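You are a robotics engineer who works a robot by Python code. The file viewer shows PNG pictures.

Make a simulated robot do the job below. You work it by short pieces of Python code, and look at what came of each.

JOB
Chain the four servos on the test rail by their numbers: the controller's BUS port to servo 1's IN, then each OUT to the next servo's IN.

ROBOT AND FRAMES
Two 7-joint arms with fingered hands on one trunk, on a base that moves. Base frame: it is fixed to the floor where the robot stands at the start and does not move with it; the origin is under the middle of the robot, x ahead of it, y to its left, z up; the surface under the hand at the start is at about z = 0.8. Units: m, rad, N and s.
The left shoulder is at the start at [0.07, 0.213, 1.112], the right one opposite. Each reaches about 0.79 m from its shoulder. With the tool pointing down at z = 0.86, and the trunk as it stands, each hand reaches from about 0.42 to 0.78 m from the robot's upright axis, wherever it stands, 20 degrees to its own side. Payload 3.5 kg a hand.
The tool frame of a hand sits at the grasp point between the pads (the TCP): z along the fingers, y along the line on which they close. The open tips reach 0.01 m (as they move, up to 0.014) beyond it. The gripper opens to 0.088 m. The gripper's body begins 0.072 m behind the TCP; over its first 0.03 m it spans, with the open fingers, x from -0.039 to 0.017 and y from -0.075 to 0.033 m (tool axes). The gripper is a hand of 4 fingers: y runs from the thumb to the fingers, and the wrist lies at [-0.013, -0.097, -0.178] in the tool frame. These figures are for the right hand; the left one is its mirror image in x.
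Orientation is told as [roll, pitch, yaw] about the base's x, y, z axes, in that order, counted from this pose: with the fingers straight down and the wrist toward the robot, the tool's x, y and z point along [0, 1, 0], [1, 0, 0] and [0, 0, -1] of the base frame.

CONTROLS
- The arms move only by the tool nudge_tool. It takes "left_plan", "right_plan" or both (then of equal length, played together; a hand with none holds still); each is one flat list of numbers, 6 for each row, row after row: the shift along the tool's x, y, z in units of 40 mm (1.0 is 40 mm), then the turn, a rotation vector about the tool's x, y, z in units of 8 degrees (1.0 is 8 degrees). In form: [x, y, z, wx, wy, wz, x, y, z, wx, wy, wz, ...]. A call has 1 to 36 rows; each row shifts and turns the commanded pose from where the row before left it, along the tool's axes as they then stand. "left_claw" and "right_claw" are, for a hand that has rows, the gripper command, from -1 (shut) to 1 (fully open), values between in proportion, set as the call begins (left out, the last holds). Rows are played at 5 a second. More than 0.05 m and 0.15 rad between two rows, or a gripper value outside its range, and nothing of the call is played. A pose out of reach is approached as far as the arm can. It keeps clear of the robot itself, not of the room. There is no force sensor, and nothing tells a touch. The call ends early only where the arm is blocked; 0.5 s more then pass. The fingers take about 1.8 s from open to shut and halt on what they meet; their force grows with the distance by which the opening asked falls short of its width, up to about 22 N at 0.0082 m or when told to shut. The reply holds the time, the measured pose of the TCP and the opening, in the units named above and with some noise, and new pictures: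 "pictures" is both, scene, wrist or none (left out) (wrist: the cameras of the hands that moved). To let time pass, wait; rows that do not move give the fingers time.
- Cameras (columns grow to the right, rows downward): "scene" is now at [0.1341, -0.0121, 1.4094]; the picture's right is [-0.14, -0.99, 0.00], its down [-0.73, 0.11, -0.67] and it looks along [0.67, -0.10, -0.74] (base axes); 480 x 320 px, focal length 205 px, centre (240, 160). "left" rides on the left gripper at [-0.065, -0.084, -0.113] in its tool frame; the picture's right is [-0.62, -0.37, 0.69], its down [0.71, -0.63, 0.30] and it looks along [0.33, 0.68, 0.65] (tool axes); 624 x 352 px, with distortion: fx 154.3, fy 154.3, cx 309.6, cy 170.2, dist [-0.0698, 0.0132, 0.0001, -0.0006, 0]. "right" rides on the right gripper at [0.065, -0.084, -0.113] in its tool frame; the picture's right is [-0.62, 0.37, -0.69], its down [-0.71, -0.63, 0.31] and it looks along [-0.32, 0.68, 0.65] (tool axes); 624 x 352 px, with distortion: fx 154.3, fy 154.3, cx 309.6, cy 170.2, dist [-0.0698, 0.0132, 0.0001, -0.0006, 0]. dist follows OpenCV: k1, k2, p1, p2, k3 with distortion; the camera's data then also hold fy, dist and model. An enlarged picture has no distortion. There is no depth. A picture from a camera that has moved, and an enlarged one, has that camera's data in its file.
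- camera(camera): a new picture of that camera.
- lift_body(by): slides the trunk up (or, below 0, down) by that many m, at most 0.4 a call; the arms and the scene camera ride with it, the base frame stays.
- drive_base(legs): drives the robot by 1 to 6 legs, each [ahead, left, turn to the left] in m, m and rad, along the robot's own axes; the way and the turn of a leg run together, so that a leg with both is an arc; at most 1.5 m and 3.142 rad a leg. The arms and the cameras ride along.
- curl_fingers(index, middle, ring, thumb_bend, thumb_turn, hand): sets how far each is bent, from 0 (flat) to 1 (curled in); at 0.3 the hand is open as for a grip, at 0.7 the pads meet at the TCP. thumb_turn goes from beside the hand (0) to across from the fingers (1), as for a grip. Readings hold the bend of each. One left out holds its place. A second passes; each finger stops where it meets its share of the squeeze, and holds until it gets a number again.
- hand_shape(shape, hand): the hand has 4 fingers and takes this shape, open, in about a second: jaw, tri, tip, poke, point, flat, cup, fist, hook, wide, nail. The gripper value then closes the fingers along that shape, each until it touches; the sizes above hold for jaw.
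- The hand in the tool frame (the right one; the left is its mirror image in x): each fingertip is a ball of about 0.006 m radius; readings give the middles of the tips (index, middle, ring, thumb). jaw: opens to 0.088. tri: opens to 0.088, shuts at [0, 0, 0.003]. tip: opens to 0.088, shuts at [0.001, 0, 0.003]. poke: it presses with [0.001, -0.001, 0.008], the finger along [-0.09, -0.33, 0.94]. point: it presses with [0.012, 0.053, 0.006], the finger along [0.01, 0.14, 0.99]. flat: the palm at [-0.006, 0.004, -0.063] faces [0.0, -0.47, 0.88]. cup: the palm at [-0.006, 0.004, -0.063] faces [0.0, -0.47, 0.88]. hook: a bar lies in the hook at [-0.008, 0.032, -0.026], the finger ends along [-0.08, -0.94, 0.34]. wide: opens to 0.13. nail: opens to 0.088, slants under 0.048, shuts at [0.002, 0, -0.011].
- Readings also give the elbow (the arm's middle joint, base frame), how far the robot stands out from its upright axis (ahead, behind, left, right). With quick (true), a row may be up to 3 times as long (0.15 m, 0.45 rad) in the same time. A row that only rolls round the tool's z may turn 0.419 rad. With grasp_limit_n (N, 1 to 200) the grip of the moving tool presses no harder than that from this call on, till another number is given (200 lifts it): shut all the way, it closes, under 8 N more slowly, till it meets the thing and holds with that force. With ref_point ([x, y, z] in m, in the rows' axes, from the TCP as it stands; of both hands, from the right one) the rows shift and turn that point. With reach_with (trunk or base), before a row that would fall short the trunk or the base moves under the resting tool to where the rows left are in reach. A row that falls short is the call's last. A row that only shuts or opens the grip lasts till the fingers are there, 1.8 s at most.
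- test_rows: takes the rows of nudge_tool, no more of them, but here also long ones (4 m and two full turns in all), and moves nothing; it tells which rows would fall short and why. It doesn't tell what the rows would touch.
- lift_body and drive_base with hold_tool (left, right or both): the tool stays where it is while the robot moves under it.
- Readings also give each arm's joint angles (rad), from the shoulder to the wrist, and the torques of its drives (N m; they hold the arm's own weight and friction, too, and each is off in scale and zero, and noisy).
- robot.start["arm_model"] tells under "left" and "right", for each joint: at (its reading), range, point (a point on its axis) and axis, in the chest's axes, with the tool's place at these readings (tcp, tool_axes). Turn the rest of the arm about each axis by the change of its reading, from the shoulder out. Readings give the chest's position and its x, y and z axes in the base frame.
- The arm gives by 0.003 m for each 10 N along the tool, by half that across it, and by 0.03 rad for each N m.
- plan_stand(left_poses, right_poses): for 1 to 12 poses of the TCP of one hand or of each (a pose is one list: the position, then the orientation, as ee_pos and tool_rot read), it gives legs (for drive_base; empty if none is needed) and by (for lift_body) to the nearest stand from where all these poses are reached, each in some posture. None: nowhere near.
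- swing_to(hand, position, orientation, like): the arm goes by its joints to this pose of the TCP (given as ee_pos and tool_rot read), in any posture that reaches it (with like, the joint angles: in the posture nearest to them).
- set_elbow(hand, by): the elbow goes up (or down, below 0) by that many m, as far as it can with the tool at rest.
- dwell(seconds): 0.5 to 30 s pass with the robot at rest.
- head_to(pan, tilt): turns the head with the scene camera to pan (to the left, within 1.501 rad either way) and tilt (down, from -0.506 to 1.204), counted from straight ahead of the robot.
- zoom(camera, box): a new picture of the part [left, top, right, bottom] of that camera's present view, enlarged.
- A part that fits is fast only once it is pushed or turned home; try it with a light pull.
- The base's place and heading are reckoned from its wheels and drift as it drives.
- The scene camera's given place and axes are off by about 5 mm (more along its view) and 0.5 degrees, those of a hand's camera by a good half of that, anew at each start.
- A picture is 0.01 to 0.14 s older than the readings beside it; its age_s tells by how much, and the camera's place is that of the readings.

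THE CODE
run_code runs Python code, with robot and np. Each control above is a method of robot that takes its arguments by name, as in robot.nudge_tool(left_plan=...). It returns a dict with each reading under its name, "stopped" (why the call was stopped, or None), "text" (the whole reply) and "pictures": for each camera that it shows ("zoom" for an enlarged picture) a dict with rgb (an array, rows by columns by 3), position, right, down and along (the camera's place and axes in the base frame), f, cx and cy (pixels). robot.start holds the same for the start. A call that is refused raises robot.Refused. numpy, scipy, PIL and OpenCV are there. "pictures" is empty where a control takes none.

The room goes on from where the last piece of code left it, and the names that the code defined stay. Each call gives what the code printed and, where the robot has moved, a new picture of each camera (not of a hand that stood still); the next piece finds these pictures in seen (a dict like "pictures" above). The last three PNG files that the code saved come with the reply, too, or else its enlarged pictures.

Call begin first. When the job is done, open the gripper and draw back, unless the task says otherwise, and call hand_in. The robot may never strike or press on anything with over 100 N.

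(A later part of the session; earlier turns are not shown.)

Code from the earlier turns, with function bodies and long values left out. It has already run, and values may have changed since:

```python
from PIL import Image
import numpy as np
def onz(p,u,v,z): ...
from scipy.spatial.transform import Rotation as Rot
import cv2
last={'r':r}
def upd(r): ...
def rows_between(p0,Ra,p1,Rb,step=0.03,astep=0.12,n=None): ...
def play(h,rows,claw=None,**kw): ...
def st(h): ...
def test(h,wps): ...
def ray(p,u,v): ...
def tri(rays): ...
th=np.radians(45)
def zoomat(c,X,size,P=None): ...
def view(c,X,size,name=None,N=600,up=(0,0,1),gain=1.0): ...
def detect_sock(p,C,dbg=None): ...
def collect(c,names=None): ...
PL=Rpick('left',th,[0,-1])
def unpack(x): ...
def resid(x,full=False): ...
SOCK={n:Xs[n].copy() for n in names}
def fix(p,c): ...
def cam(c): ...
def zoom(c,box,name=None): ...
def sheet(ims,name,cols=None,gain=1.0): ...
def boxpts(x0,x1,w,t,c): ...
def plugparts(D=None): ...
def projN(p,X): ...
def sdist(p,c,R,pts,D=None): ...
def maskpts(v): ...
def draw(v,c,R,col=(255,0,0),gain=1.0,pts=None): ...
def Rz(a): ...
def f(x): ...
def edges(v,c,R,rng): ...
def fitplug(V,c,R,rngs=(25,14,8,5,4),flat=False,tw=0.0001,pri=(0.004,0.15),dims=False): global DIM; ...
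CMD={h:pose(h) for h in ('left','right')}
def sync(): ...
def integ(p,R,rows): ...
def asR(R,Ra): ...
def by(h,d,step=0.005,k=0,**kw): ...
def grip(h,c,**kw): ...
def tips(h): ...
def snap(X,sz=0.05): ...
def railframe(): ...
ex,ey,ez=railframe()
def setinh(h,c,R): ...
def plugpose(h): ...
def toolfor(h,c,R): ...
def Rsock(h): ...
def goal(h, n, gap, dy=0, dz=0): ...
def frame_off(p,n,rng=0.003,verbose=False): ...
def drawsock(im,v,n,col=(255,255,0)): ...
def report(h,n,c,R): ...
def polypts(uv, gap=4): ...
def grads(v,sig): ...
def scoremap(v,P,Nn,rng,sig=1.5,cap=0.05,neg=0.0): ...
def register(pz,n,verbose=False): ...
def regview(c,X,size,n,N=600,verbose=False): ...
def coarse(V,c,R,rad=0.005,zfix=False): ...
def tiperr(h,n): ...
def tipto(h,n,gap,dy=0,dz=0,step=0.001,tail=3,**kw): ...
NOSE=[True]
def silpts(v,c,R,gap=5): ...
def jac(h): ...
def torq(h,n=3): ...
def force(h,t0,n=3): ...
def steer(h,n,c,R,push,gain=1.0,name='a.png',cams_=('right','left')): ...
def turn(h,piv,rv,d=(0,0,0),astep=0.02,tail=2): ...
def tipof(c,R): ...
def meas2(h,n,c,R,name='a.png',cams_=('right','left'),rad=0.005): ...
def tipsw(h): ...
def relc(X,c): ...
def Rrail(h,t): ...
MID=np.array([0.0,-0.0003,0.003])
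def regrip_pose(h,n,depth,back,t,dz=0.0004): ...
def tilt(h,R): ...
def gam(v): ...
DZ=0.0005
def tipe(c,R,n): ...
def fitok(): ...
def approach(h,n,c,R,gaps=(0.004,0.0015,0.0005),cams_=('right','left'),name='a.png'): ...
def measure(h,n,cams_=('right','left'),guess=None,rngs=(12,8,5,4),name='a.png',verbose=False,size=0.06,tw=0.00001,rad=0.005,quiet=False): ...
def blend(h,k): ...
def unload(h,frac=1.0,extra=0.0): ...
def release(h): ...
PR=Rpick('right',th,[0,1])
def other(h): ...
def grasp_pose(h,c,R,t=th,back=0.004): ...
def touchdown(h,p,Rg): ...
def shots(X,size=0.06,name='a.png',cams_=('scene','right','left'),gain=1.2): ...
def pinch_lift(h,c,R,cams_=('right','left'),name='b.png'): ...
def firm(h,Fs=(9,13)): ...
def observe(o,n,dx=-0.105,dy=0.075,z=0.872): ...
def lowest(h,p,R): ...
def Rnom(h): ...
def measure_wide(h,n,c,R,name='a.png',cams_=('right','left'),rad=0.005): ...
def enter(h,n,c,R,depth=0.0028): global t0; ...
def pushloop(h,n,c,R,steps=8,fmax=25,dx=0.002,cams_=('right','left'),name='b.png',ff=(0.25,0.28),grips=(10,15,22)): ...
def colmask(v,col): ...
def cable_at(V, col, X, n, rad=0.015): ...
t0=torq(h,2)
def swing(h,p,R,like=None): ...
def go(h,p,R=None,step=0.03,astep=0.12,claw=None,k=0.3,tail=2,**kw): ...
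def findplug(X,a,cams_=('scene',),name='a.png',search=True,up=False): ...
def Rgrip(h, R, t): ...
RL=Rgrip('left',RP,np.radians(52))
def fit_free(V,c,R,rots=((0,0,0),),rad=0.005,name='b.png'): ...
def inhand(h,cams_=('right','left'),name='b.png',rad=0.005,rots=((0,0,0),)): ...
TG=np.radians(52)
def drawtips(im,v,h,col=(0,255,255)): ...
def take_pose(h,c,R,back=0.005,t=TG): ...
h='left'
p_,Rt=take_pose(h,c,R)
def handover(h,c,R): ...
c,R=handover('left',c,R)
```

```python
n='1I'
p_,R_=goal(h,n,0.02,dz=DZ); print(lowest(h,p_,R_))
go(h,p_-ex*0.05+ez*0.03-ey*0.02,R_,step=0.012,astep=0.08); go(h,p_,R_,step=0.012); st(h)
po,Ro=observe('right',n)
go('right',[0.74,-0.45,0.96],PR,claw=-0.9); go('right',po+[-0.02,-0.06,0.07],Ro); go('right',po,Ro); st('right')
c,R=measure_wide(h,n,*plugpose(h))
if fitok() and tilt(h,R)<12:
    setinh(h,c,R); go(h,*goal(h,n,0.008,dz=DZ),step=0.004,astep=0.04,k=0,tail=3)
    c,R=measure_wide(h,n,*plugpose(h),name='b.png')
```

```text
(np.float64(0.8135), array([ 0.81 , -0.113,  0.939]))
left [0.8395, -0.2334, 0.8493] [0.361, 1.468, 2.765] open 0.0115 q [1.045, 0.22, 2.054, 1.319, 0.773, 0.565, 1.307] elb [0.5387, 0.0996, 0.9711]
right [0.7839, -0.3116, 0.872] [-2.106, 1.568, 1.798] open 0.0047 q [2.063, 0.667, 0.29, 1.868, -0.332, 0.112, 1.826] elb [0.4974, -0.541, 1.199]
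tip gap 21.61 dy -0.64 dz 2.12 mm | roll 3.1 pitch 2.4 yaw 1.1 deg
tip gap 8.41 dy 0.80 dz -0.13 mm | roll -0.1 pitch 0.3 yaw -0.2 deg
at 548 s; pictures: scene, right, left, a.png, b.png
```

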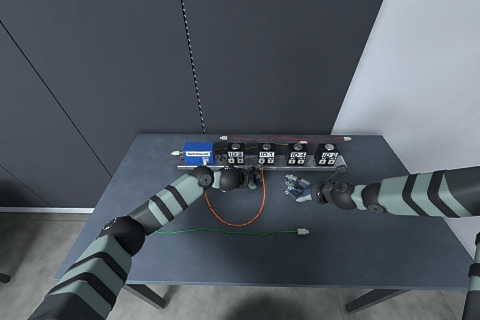

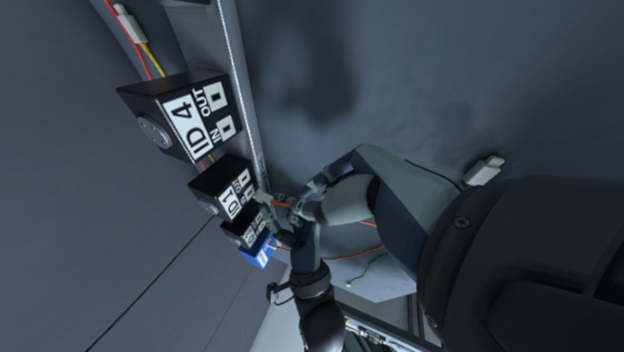

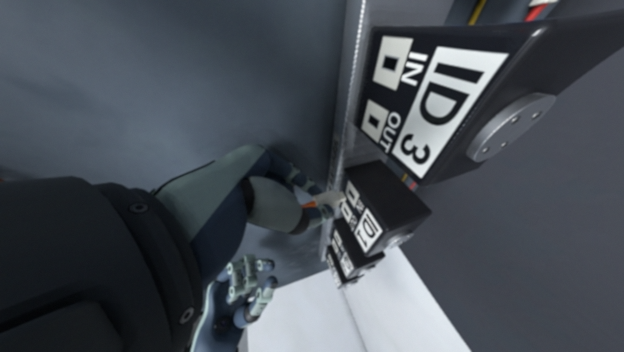

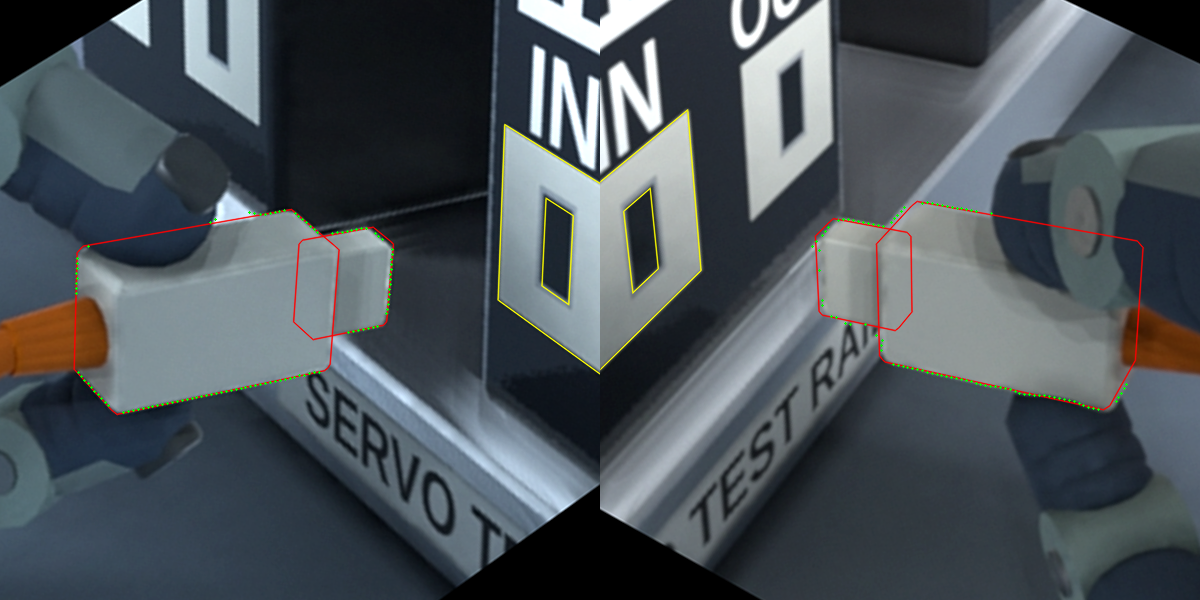

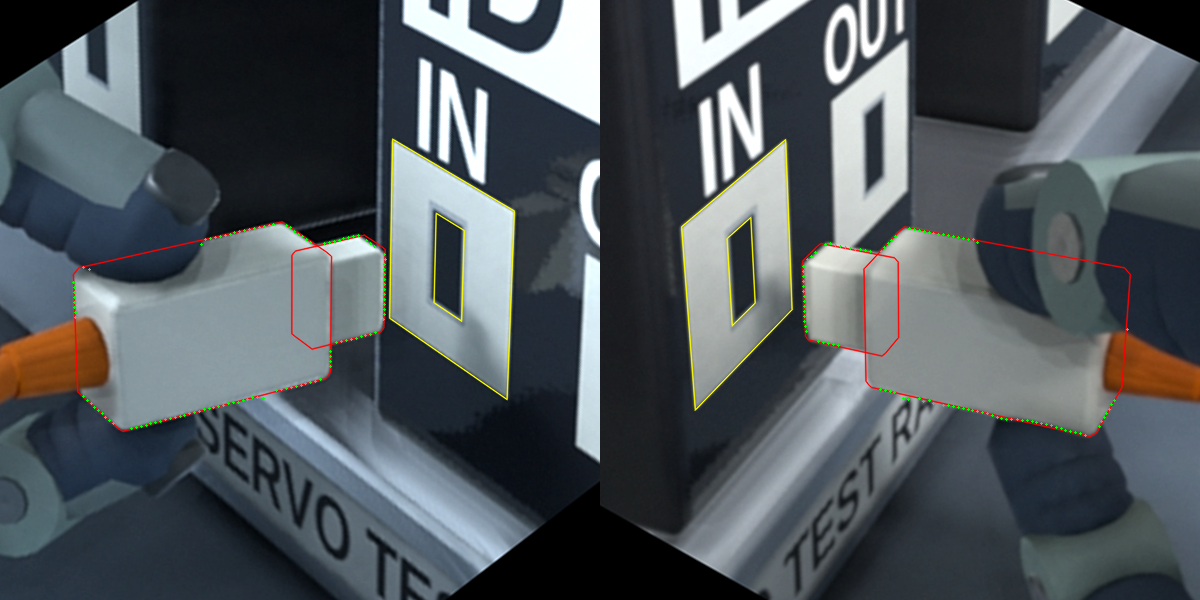

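```python
c,R,ok=approach(h,n,c,R,gaps=(0.003,0.0008),name='b.png')
if ok:
    c,R=enter(h,n,c,R); e=tipe(c,R,n)
    if fitok() and abs(e[1])<0.0006 and abs(e[2]-DZ)<0.0006:
        c,R=pushloop(h,n,c,R,steps=3,dx=0.0015,grips=(8,11,14)); print([((R.T@(t-c))*1000).round(1).tolist() for t in tipsw(h)])
```

```text
tip gap 3.19 dy -0.72 dz 1.38 mm | roll 1.7 pitch -1.1 yaw -0.5 deg
  q [(112, 0.5), (88, 0.49)] coarse 0.52 reg [0.85, 0.85] off 0.0
tip gap 2.36 dy 0.40 dz -1.45 mm | roll -1.7 pitch 3.3 yaw 0.3 deg
  q [(109, 0.45), (90, 0.53)] coarse 0.39 reg [0.86, 0.85] off 0.0
tip gap 2.42 dy 1.18 dz 0.95 mm | roll -0.1 pitch 0.2 yaw 0.3 deg
  q [(104, 0.05), (87, 0.57)] coarse 0.53 reg [0.84, 0.87] off 0.0
tip gap 1.25 dy -0.52 dz -0.05 mm | roll 0.2 pitch -0.9 yaw 0.3 deg
  q [(107, 0.47), (91, 0.51)] coarse 0.53 reg [0.86, 0.86] off 0.0
tip gap 1.03 dy -0.41 dz 1.10 mm | roll 0.8 pitch -0.9 yaw 0.3 deg
  q [(104, 0.4), (88, 0.87)] coarse 0.55 reg [0.85, 0.88] off 0.0
tip gap 0.29 dy -0.01 dz 0.38 mm | roll -0.1 pitch -3.0 yaw 0.8 deg
  q [(106, 0.48), (90, 0.98)] coarse 0.52 reg [0.85, 0.89] off 0.0
F [ 2.7 -1.1 -0.1] tip gap -1.41 dy 0.22 dz 0.52 mm | roll -1.3 pitch -1.5 yaw 0.2 deg
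F [ 4.3 -1.   0.2] [ 0.0007 -0.0104  0.0022] tip gap -1.49 dy 0.13 dz 0.64 mm | roll -1.5 pitch -2.0 yaw 0.3 deg
F [ 5.1 -0.6  2. ] [ 0.0007 -0.0104  0.0022] tip gap -1.57 dy 0.02 dz 0.68 mm | roll -1.7 pitch -1.5 yaw 0.7 deg
F [ 8.1 -2.2  0.3] [ 0.0007 -0.0104  0.0022] tip gap -2.48 dy 0.03 dz 0.61 mm | roll -0.4 pitch -2.0 yaw -1.1 deg
[[-1.0, 8.8, 1.7], [-1.1, -12.4, 2.2]]
at 560 s; pictures: scene, right, left, a.png, b.png
```

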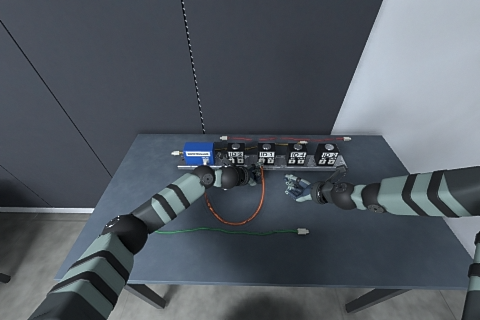

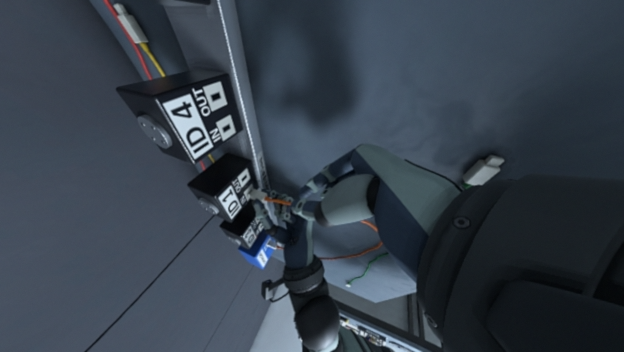

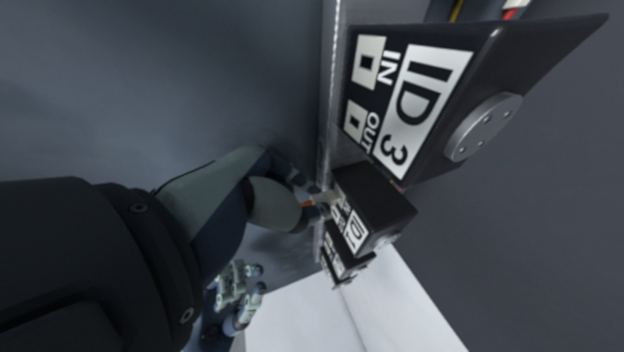

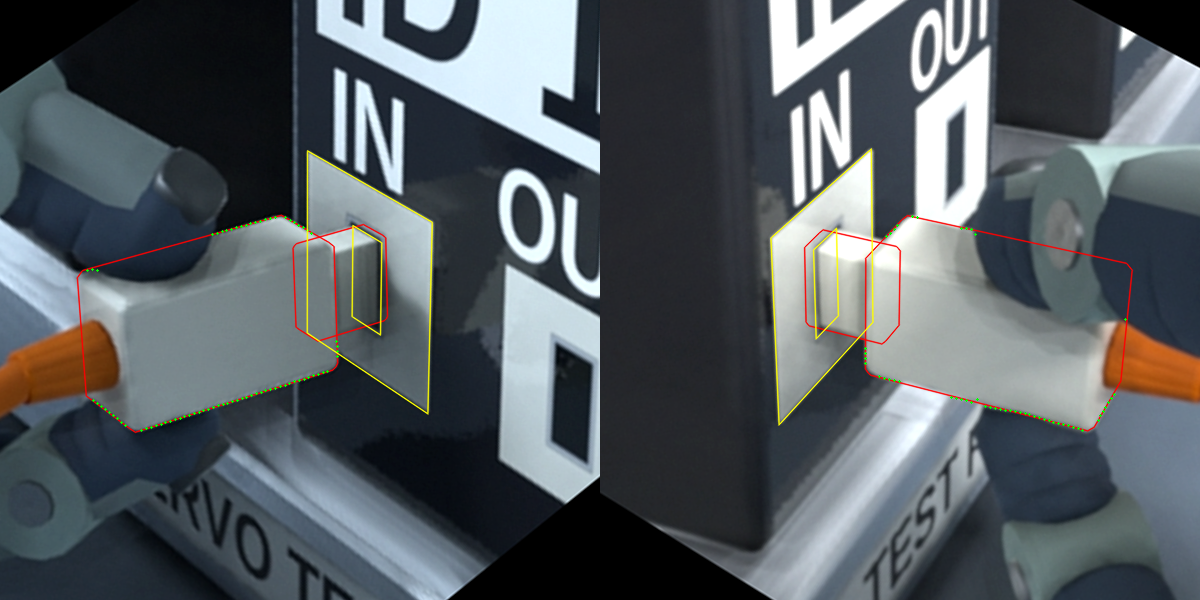

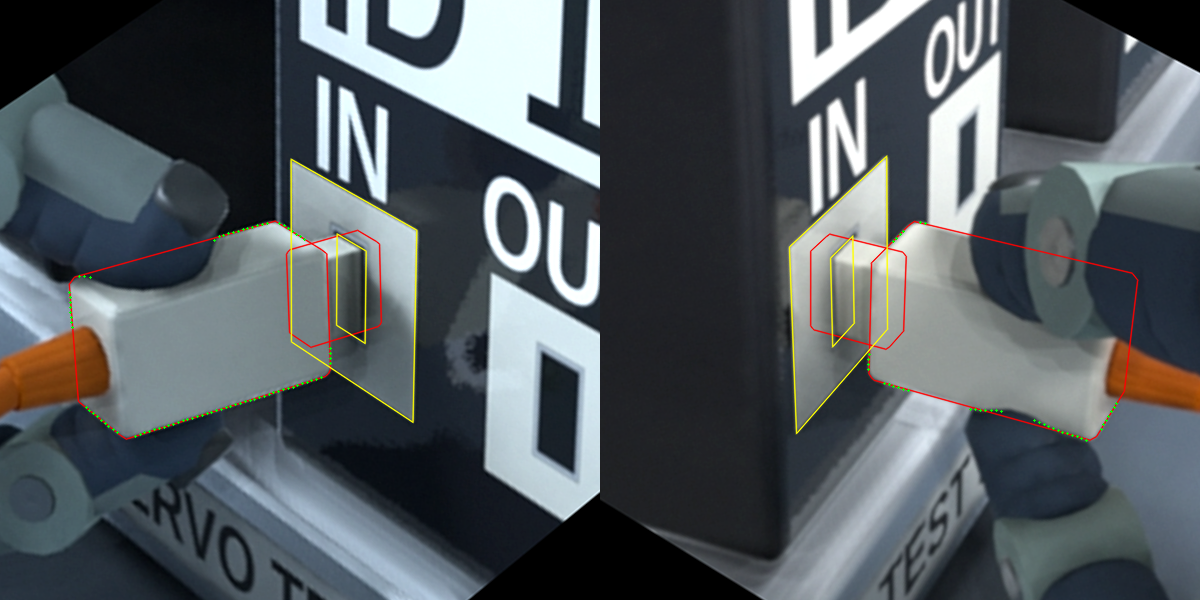

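```python
c,R=pushloop(h,n,c,R,steps=8,dx=0.002,grips=(18,22))
```

```text
F [ 8.7 -1.4  1.5] [-0.0004 -0.0092  0.0019] tip gap -3.14 dy 0.03 dz 0.64 mm | roll -1.1 pitch -1.1 yaw -1.4 deg
F [11.6 -2.1  1.7] [-0.0004 -0.0092  0.0019] tip gap -3.81 dy 0.05 dz 0.61 mm | roll -2.2 pitch -0.7 yaw -0.6 deg
F [11.  -1.4  1.8] [-0.0004 -0.0092  0.0019] tip gap -3.95 dy 0.12 dz 0.59 mm | roll -2.2 pitch -0.7 yaw -0.6 deg
F [ 8.8 -1.1  2.2] [ 0.0008 -0.0089  0.0012] tip gap -7.56 dy -0.01 dz 0.68 mm | roll -2.3 pitch -0.4 yaw -1.5 deg
at 564 s; pictures: scene, left, b.png
```

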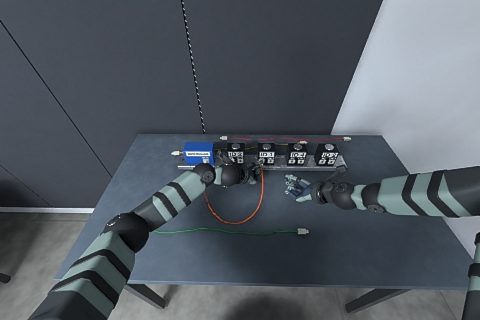

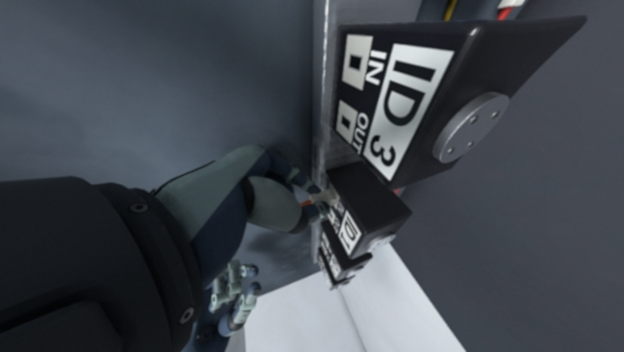

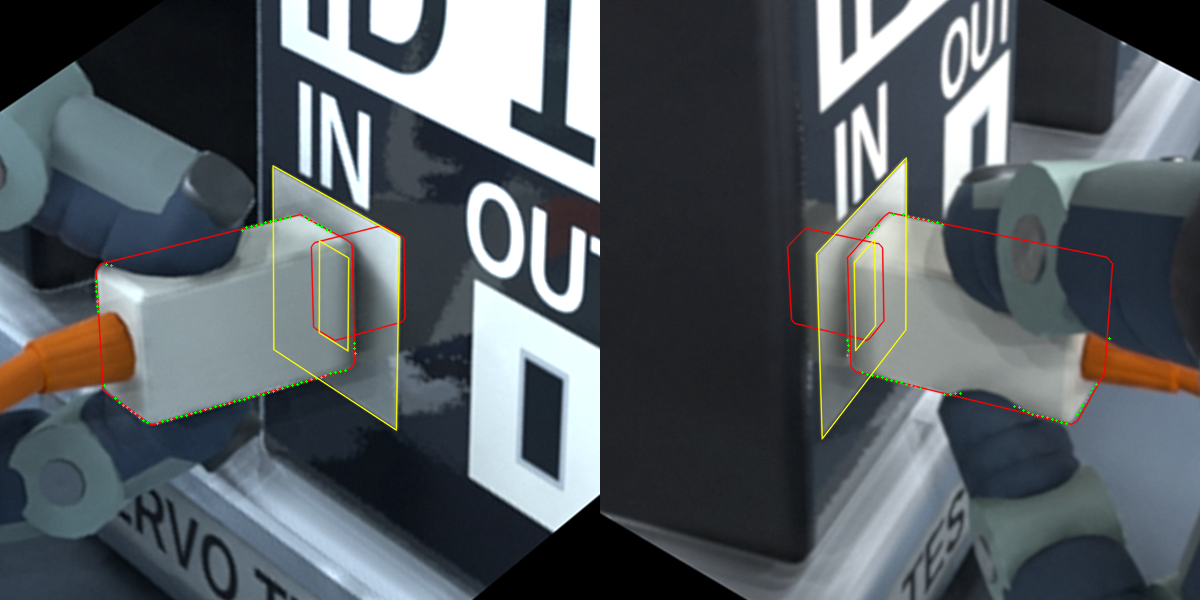

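```python
def finish(h,n,c,R):
    sg=1 if h=='right' else -1; NOSE[0]=False
    def m(tag):
        nonlocal c,R
        print(tag,'F',force(h,t0,2),end=' '); c,R=measure(h,n,guess=(c,R),rngs=(12,8,5,4),rad=0.002,name='b.png',quiet=True)
    by(h,ex*0.003-sg*ey*0.0004+ez*0.0003,step=0.002); m('press')
    unload(h); unload(h); m('unloaded')
    for i in range(3):
        by(h,-ex*0.0015,step=0.002)
        if force(h,t0,2)[0]<-3: break
    m('pull')
    if tipe(c,R,n)[0]<0.0072 or not fitok(): print('NOT HOME?'); return c,R,False
    release(h); by(h,-sg*ey*0.012-ex*0.02+ez*0.075,step=0.012,k=0.5)
    v=regview(other(h),c+ex*0.01,0.06,n); sheet([drawsock(draw(v,c,R,gain=1.2),v,n)],'a.png')
    return c,R,True
c,R,ok=finish(h,n,c,R)
```

```text
press F [11.6 -0.7  2.4] tip gap -7.72 dy 0.01 dz 0.71 mm | roll -1.6 pitch -0.7 yaw -1.9 deg
unloaded F [0.9 0.6 0.2] tip gap -7.69 dy 0.10 dz 0.68 mm | roll -1.5 pitch -0.4 yaw -0.9 deg
pull F [-4.1  2.7  0.5] tip gap -7.50 dy -0.02 dz 0.69 mm | roll -2.8 pitch -0.4 yaw -2.7 deg
at 576 s; pictures: scene, right, left, b.png, a.png
```

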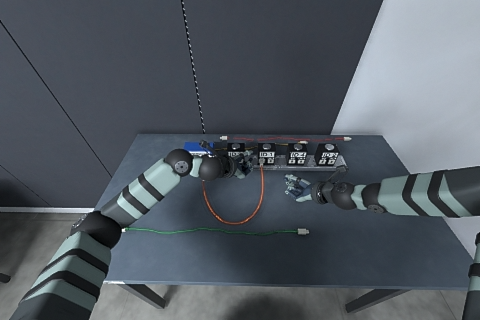

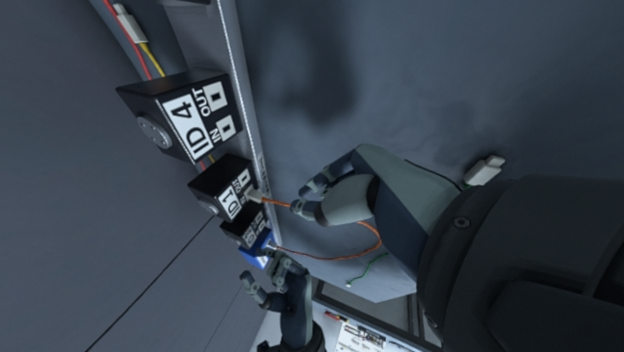

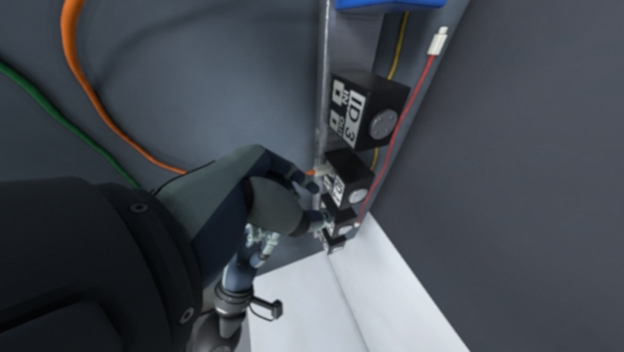

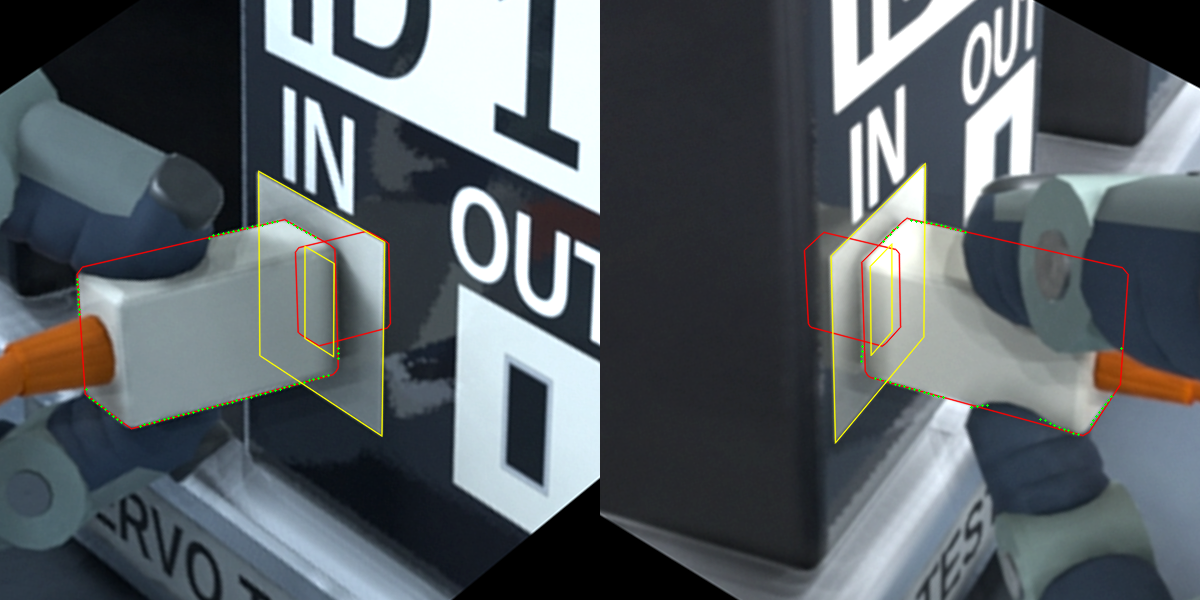

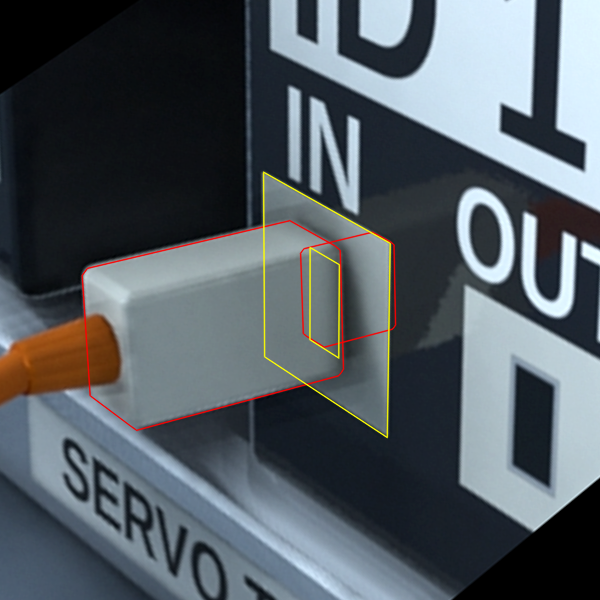

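```python
def park(h,p=None):
    sg=1 if h=='left' else -1; bx,by_,_=last['r']['robot x, y, heading']
    p0,R_=CMD[h]; go(h,[min(p0[0],0.78),p0[1],max(p0[2],0.96)])
    go(h,p if p is not None else [bx+0.50,by_+sg*0.27,0.97],PL if h=='left' else PR)
def reloc(free,c='scene'):
    global ex,ey,ez
    P=cam(c); A=[];B=[]
    for n_ in free:
        pz=zoomat(c,SOCK[n_],0.06,P); q=detect_sock(pz,SOCK[n_])
        if q is None: continue
        o=pz['position']; d=q[0]-o; X=o+d*(SOCK[n_][2]-o[2])/d[2]; A.append(SOCK[n_][:2]); B.append(X[:2])
    A=np.array(A);B=np.array(B); ca,cb=A.mean(0),B.mean(0); Hh=(A-ca).T@(B-cb); an=np.arctan2(Hh[0,1]-Hh[1,0],Hh[0,0]+Hh[1,1])
    if np.ptp(A[:,1])<0.1: an=0
    R2=Rz(an)[:2,:2]; res=(A-ca)@R2.T+cb-B
    for n_ in SOCK: SOCK[n_][:2]=R2@(SOCK[n_][:2]-ca)+cb
    ex,ey,ez=railframe(); print('reloc',len(A),'shift',((cb-ca)*1000).round(1),'turn %.4f'%an,'res',np.abs(res*1000).max().round(2))
def resync():
    sync()
    for dz_ in (0.012,-0.012,0.012,-0.012):
        a={}
        for k_ in CMD:
            p0,Ra=CMD[k_]; a[k_+'_plan']=rows_between(p0,Ra,p0+[0,0,dz_],Ra,n=1)+[0.]*12; CMD[k_]=(p0+[0,0,dz_],Ra)
        upd(robot.nudge_tool(**a))
        for k_ in CMD: blend(k_,0.33)
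def drive(ahead,left,turn=0.0):
    r=upd(robot.drive_base(legs=[[float(ahead),float(left),float(turn)]])); print('base',r['robot x, y, heading']); resync()
park('right'); park('left')
FREE=['3I','3O','1O','4I','4O','2I','2O']
reloc(FREE)
drive(0,-0.19); reloc(FREE)
Ps=cam('scene'); Image.fromarray(cv2.resize(Ps['rgb'],None,fx=2,fy=2,interpolation=cv2.INTER_CUBIC)).save('a.png')
```

```text
reloc 7 shift [0.  0.1] turn 0.0002 res 0.13
base [0.2042, -0.3426, 0.0]
reloc 7 shift [-1.6 -2.3] turn -0.0013 res 0.57
at 594 s; pictures: scene, right, left, a.png
```

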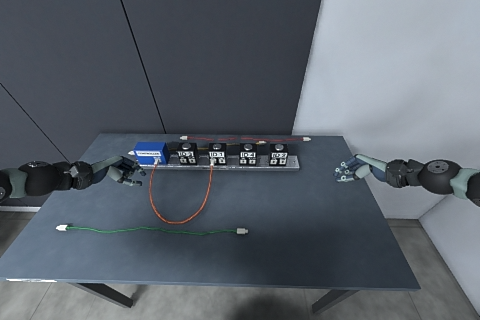

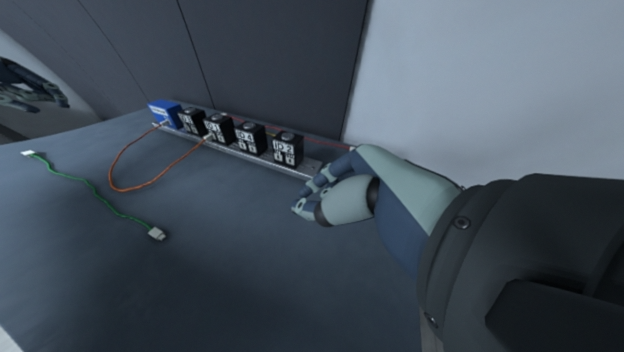

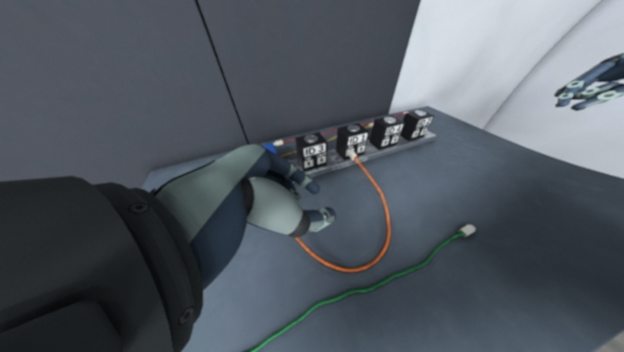

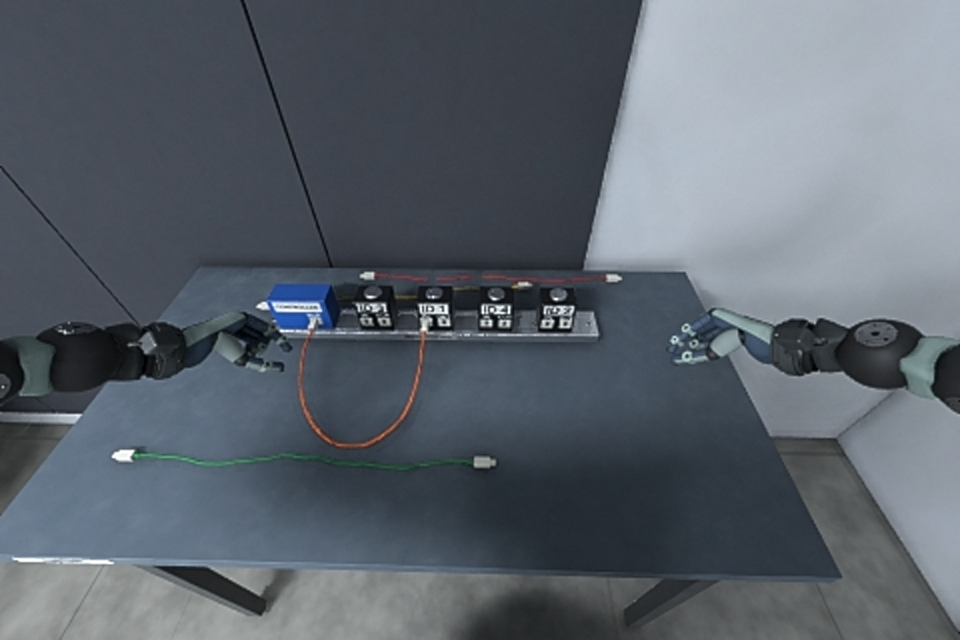

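```python
def pick(h,cP,RP,back=0.004,cams_=None,t=th):
    p_,Rg=grasp_pose(h,cP,RP,t=t,back=back)
    go(h,p_+[0,0,0.09],Rg,claw=-0.42,grasp_limit_n=6); go(h,p_+[0,0,0.03],Rg,k=0.5)
    touchdown(h,p_,Rg)
    grip(h,-0.6,grasp_limit_n=6); grip(h,-1,grasp_limit_n=6); play(h,[0.]*24)
    by(h,[0,0,0.004],step=0.001,tail=1); by(h,[0,0,0.012],step=0.002)
    setinh(h,cP+[0,0,0.0145],RP); print('tips',tips(h))
    return inhand(h,cams_=cams_ or (h,other(h)))
def touchdown(h,p,Rg):
    go(h,p+[0,0,0.008],Rg,step=0.008,k=0.3); go(h,p+[0,0,0.003],Rg,step=0.003,k=0); tq=torq(h,3); log=[]
    for i in range(8):
        by(h,[0,0,-0.001],tail=1); F=force(h,tq,2); log.append(float(F[2]))
        if F[2]<-2.3: break
    print('down to %.4f'%CMD[h][0][2],log); by(h,[0,0,0.0008],tail=1)
def putdown(h):
    c,R=plugpose(h); by(h,[0,0,0.0065-(c[2]-0.8)+0.004],step=0.01); by(h,[0,0,-0.004],step=0.002)
    grip(h,-0.45); by(h,[0,0,0.03],step=0.008,k=0.3)
X=onz(Ps,242.5,231.5,0.805); cP,RP=findplug(X,[0,-1],('scene','right'))
go('right',[0.66,-0.50,0.87],PR)
h='left'; p_,Rg=grasp_pose(h,cP,RP); print(test(h,[(p_+[0,0,0.09],Rg),(p_,Rg),([0.64,-0.62,0.83],Rg)]))
c,R=pick(h,cP,RP)
```

```text
plug [ 0.6277 -0.3458  0.805 ] dir -91.2 score 0.99 [(137, 0.53), (114, 0.57)] [[2.0, 0.4, -2.4], [-0.1, -0.6, 0.8]]
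every row is in reach
left fingertips at the last pose, as now bent (base frame): [[0.658, -0.623, 0.826], [0.64, -0.588, 0.852], [0.637, -0.573, 0.847], [0.626, -0.623, 0.826]]
down to 0.8069 [-1.1, -0.1, -2.3, -1.6, -2.3, -4.3]
tips (array([0.0004, 0.0107, 0.0029]), array([-0.0006, -0.0121,  0.0024]))
fit score 0.74 (0, 0, 0) [(108, 0.44), (115, 0.12)] miss [0.5, 0.5]
moved in hand [ 0.3 -1.6  1.7] [-0.3 -1.1 -1.4] tips [[-4.7, 12.7, 0.3], [-3.8, -10.1, 1.2]]
at 615 s; pictures: scene, right, left, a.png, b.png
```

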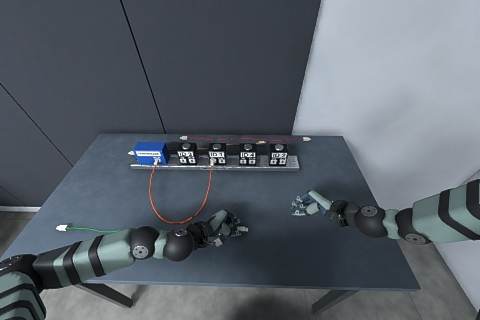

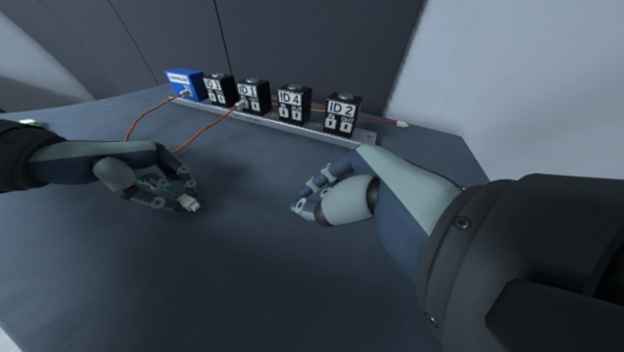

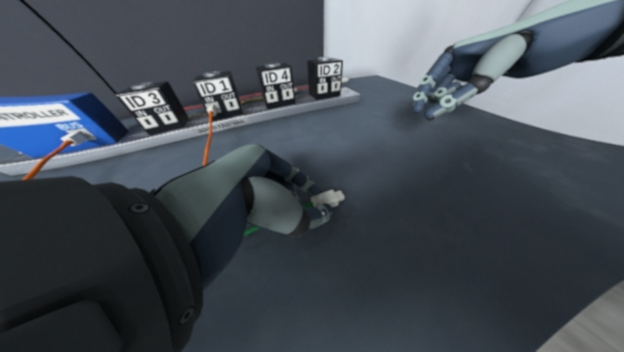

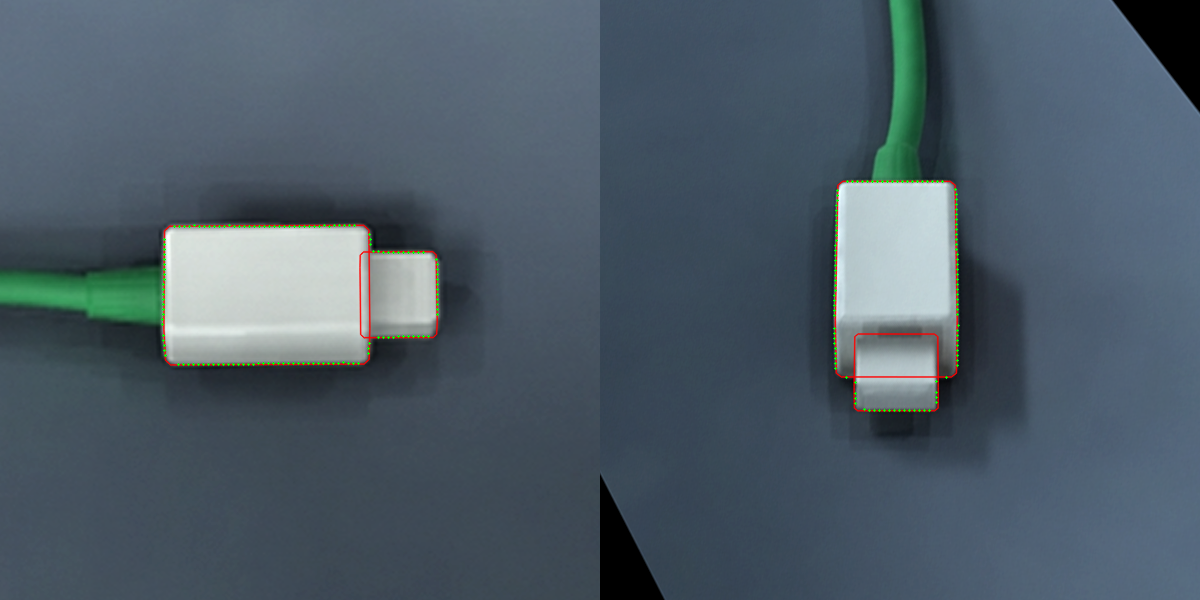

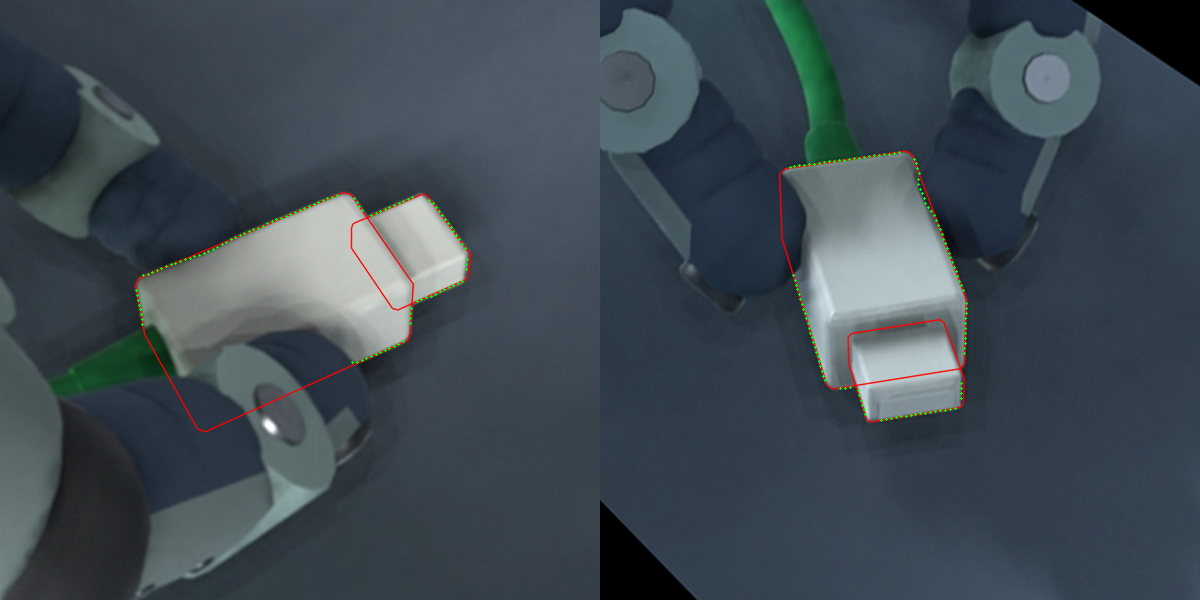

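```python
go('right',[0.70,-0.76,0.92],PR)
go(h,[0.63,-0.40,0.835],step=0.01); go(h,[0.635,-0.625,0.835],step=0.02); st(h)
putdown(h); go(h,CMD[h][0]+[0,0,0.07]); go(h,[0.68,0.08,0.90],PL)
go('right',[0.68,-0.45,0.95],PR)
Ps=cam('scene'); Image.fromarray(cv2.resize(Ps['rgb'],None,fx=2,fy=2,interpolation=cv2.INTER_CUBIC)).save('a.png')
```

```text
left [0.6339, -0.6267, 0.8346] [-0.785, 0.003, -0.015] open 0.0151 q [1.019, -0.134, 1.674, 1.489, 0.394, 0.981, -0.679] elb [0.5254, -0.1954, 0.9601]
at 637 s; pictures: scene, right, left, a.png
```

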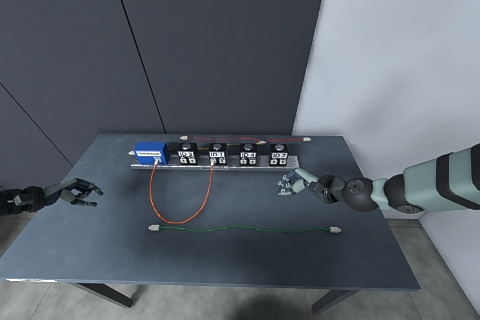

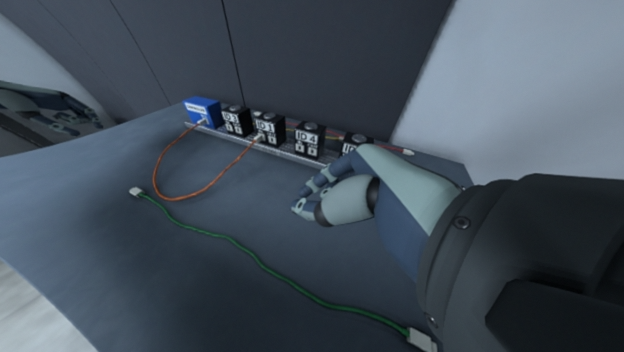

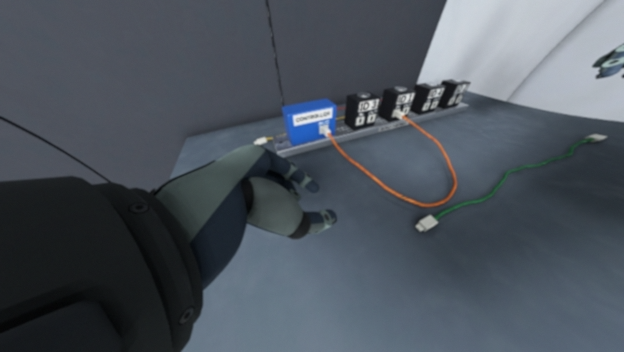

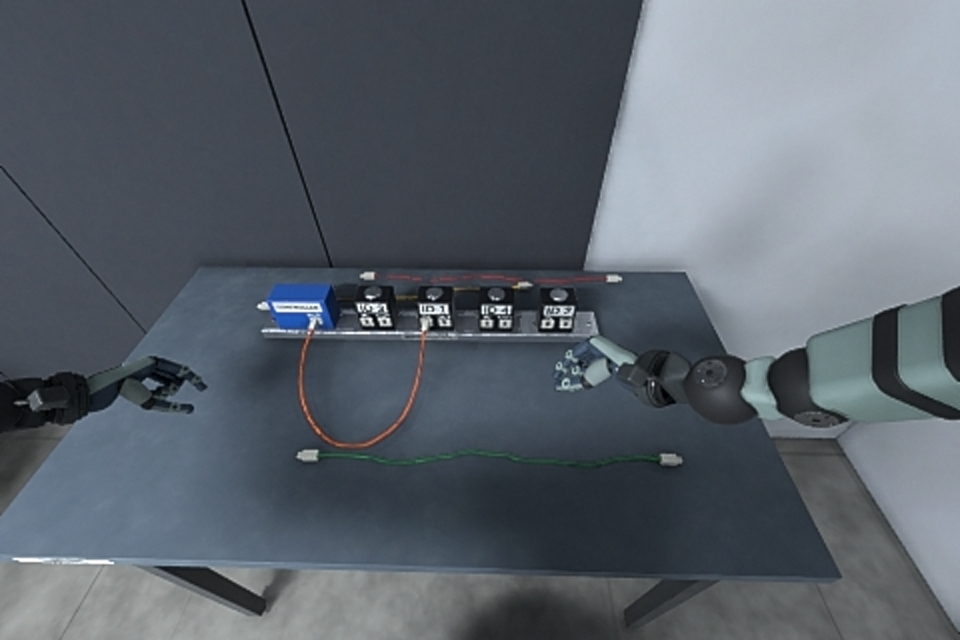

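```python
X=onz(Ps,154,228,0.805); cP,RP=findplug(X,[0,1],('scene','left'))
h='right'; p_,Rg=grasp_pose(h,cP,RP); print(test(h,[(p_+[0,0,0.09],Rg),(p_,Rg),([0.67,-0.25,0.89],Rg)]))
go('left',[0.66,0.07,0.87],PL)
c,R=pick(h,cP,RP)
```

```text
plug [ 0.6406 -0.0767  0.805 ] dir 90.7 score 0.91 [(119, 0.43), (118, 0.07)] [[3.4, 1.6, -5.9], [-0.1, -0.1, 0.1]]
every row is in reach
right fingertips at the last pose, as now bent (base frame): [[0.677, -0.245, 0.89], [0.666, -0.282, 0.913], [0.663, -0.296, 0.91], [0.66, -0.246, 0.889]]
down to 0.8089 [1.1, 0.2, -1.5, -2.8]
tips (array([0.0013, 0.0117, 0.003 ]), array([ 0.0001, -0.0126,  0.0018]))
fit score 0.74 (0, 0, 0) [(110, 0.44), (116, 0.41)] miss [0.7, 0.7]
moved in hand [ 0.1 -1.   1.1] [-3.2 -2.   0.4] tips [[-2.9, -11.4, 3.4], [-4.4, 12.9, 4.8]]
at 656 s; pictures: scene, right, left, a.png, b.png
```

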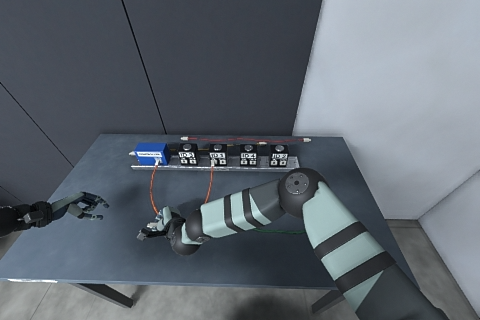

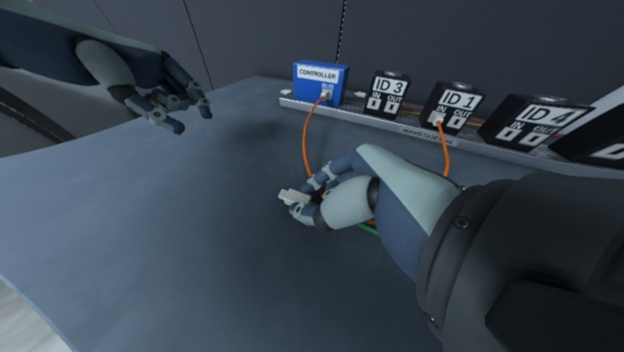

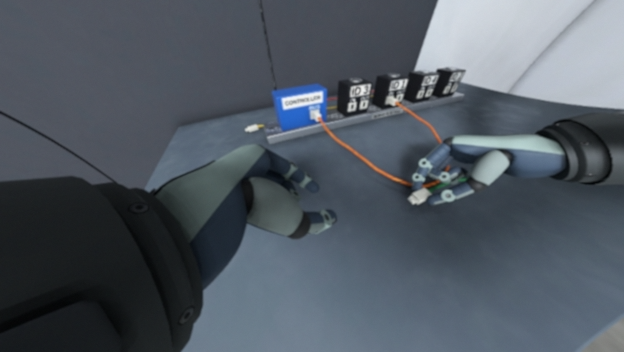

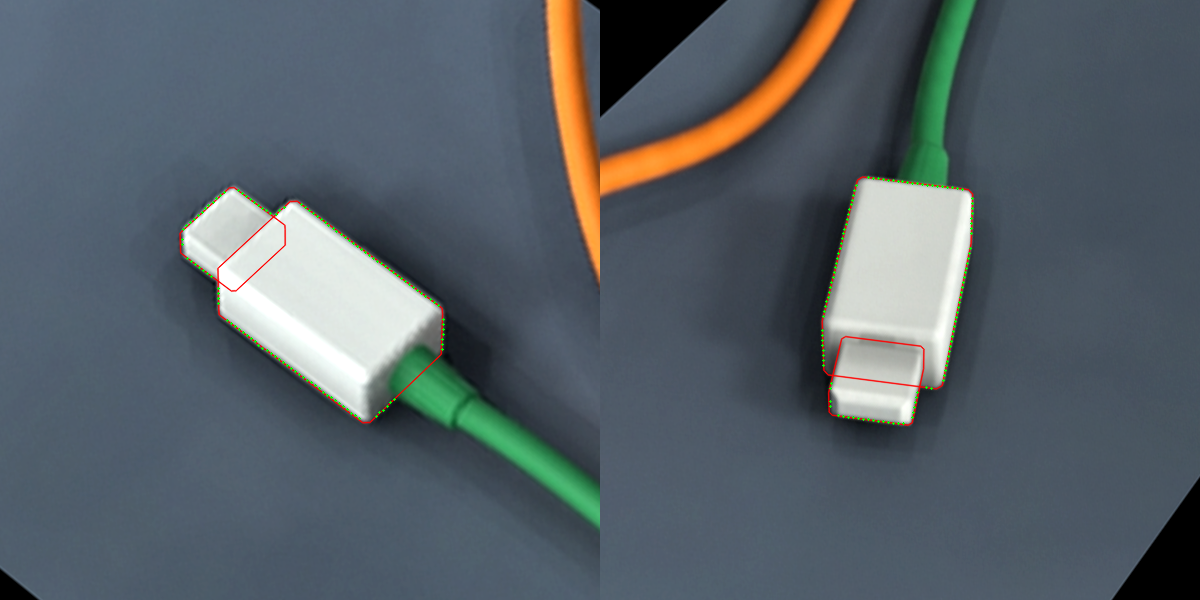

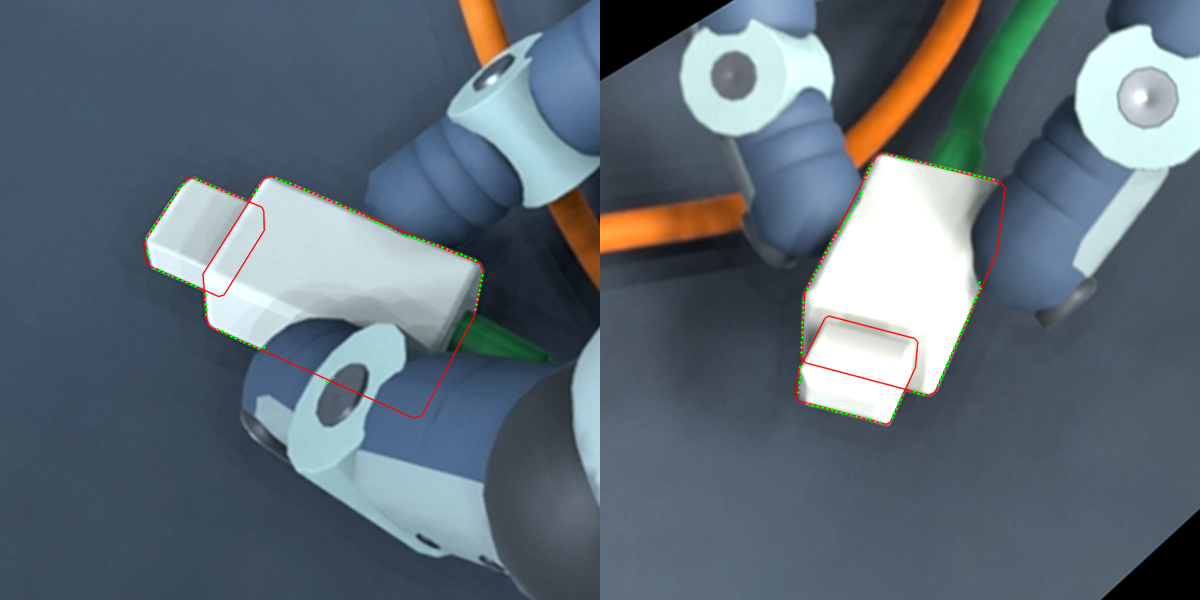

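```python
def hold_pose(o,c,R,h,phi=np.radians(40),xp=0.0075):
    f=R[:,1]*(1 if h=='left' else -1)
    z=-R[:,0]*np.cos(phi)+f*np.sin(phi); y=-R[:,2]; Rt=np.array([np.cross(y,z),y,z]).T
    return c+R[:,0]*xp-Rt@MID,Rt
def hold_approach(h,spot,a=None):
    o=other(h); c,R=plugpose(h)
    go(h,CMD[h][0]+[0,0,0.03],step=0.008)
    Rn=R if a is None else Rz(np.arctan2(a[1],a[0]))
    if a is not None:
        pn,Rt=toolfor(h,np.array(spot),Rn)
    else: pn,Rt=CMD[h][0]+np.array(spot)-plugpose(h)[0],CMD[h][1]
    po,Ro=hold_pose(o,np.array(spot),Rn,h)
    tt=test(o,[(po+Rn[:,0]*0.10+[0,0,0.04],CMD[o][1]),(po+Rn[:,0]*0.08+[0,0,0.03],Ro),(po,Ro)]); print(tt.split('\n')[0])
    go(o,po+Rn[:,0]*0.10+[0,0,0.04],claw=-0.5); go(o,po+Rn[:,0]*0.08+[0,0,0.03],Ro)
    go(h,pn,Rt,step=0.012,astep=0.08)
    go(o,po-Ro[:,2]*0.02+Rn[:,0]*0.025,Ro,step=0.015,k=0.4)
    c,R=inhand(h,rots=[(0,0,0),(0,-6,0),(6,0,0),(-6,0,0)],name='a.png')
    po,Ro=hold_pose(o,c,R,h); go(o,po+R[:,0]*0.014,Ro,step=0.008,k=0.3); go(o,po,Ro,step=0.004,k=0.2)
    c,R=inhand(h); print('holder tips',[((R.T@(t-c))*1000).round(1).tolist() for t in tipsw(o)])
    sheet([drawtips(im,v,o) for im,v in zip(fitplug.ims,fit_free.V)],'b.png')
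    return c,R
c,R=hold_approach(h,[0.69,-0.15,0.89],[0,1]); st('left'); st('right')
```

```text
every row is in reach
fit score 0.62 (0, -6, 0) [(119, 0.47), (43, 0.36)] miss [0.5, 0.5]
moved in hand [ 2.5 -0.1  2.2] [ 2.8 -6.7 -0.3] tips [[-5.2, -11.2, 2.3], [-6.2, 12.6, 3.4]]
fit score 0.43 (0, 0, 0) [(82, 0.52), (61, 0.3)] miss [0.5, 0.5]
moved in hand [-1.  -0.  -0.3] [-0.5 -2.2  0.5] tips [[-4.1, -11.2, 2.6], [-5.0, 12.6, 4.0]]
holder tips [[6.6, 0.5, -17.0], [9.2, 0.2, 18.1]]
left [0.6885, -0.1382, 0.894] [-0.311, 1.442, 1.954] open 0.0209 q [1.124, 1.365, 1.866, 2.162, 0.696, 0.065, 1.361] elb [0.3583, 0.1538, 1.0817]
right [0.6912, -0.1559, 0.8948] [0.755, 0.056, -0.006] open 0.0155 q [1.794, 0.021, 1.168, 1.702, 0.55, 0.538, 0.271] elb [0.5676, -0.5362, 1.1667]
at 670 s; pictures: scene, right, left, a.png, b.png
```

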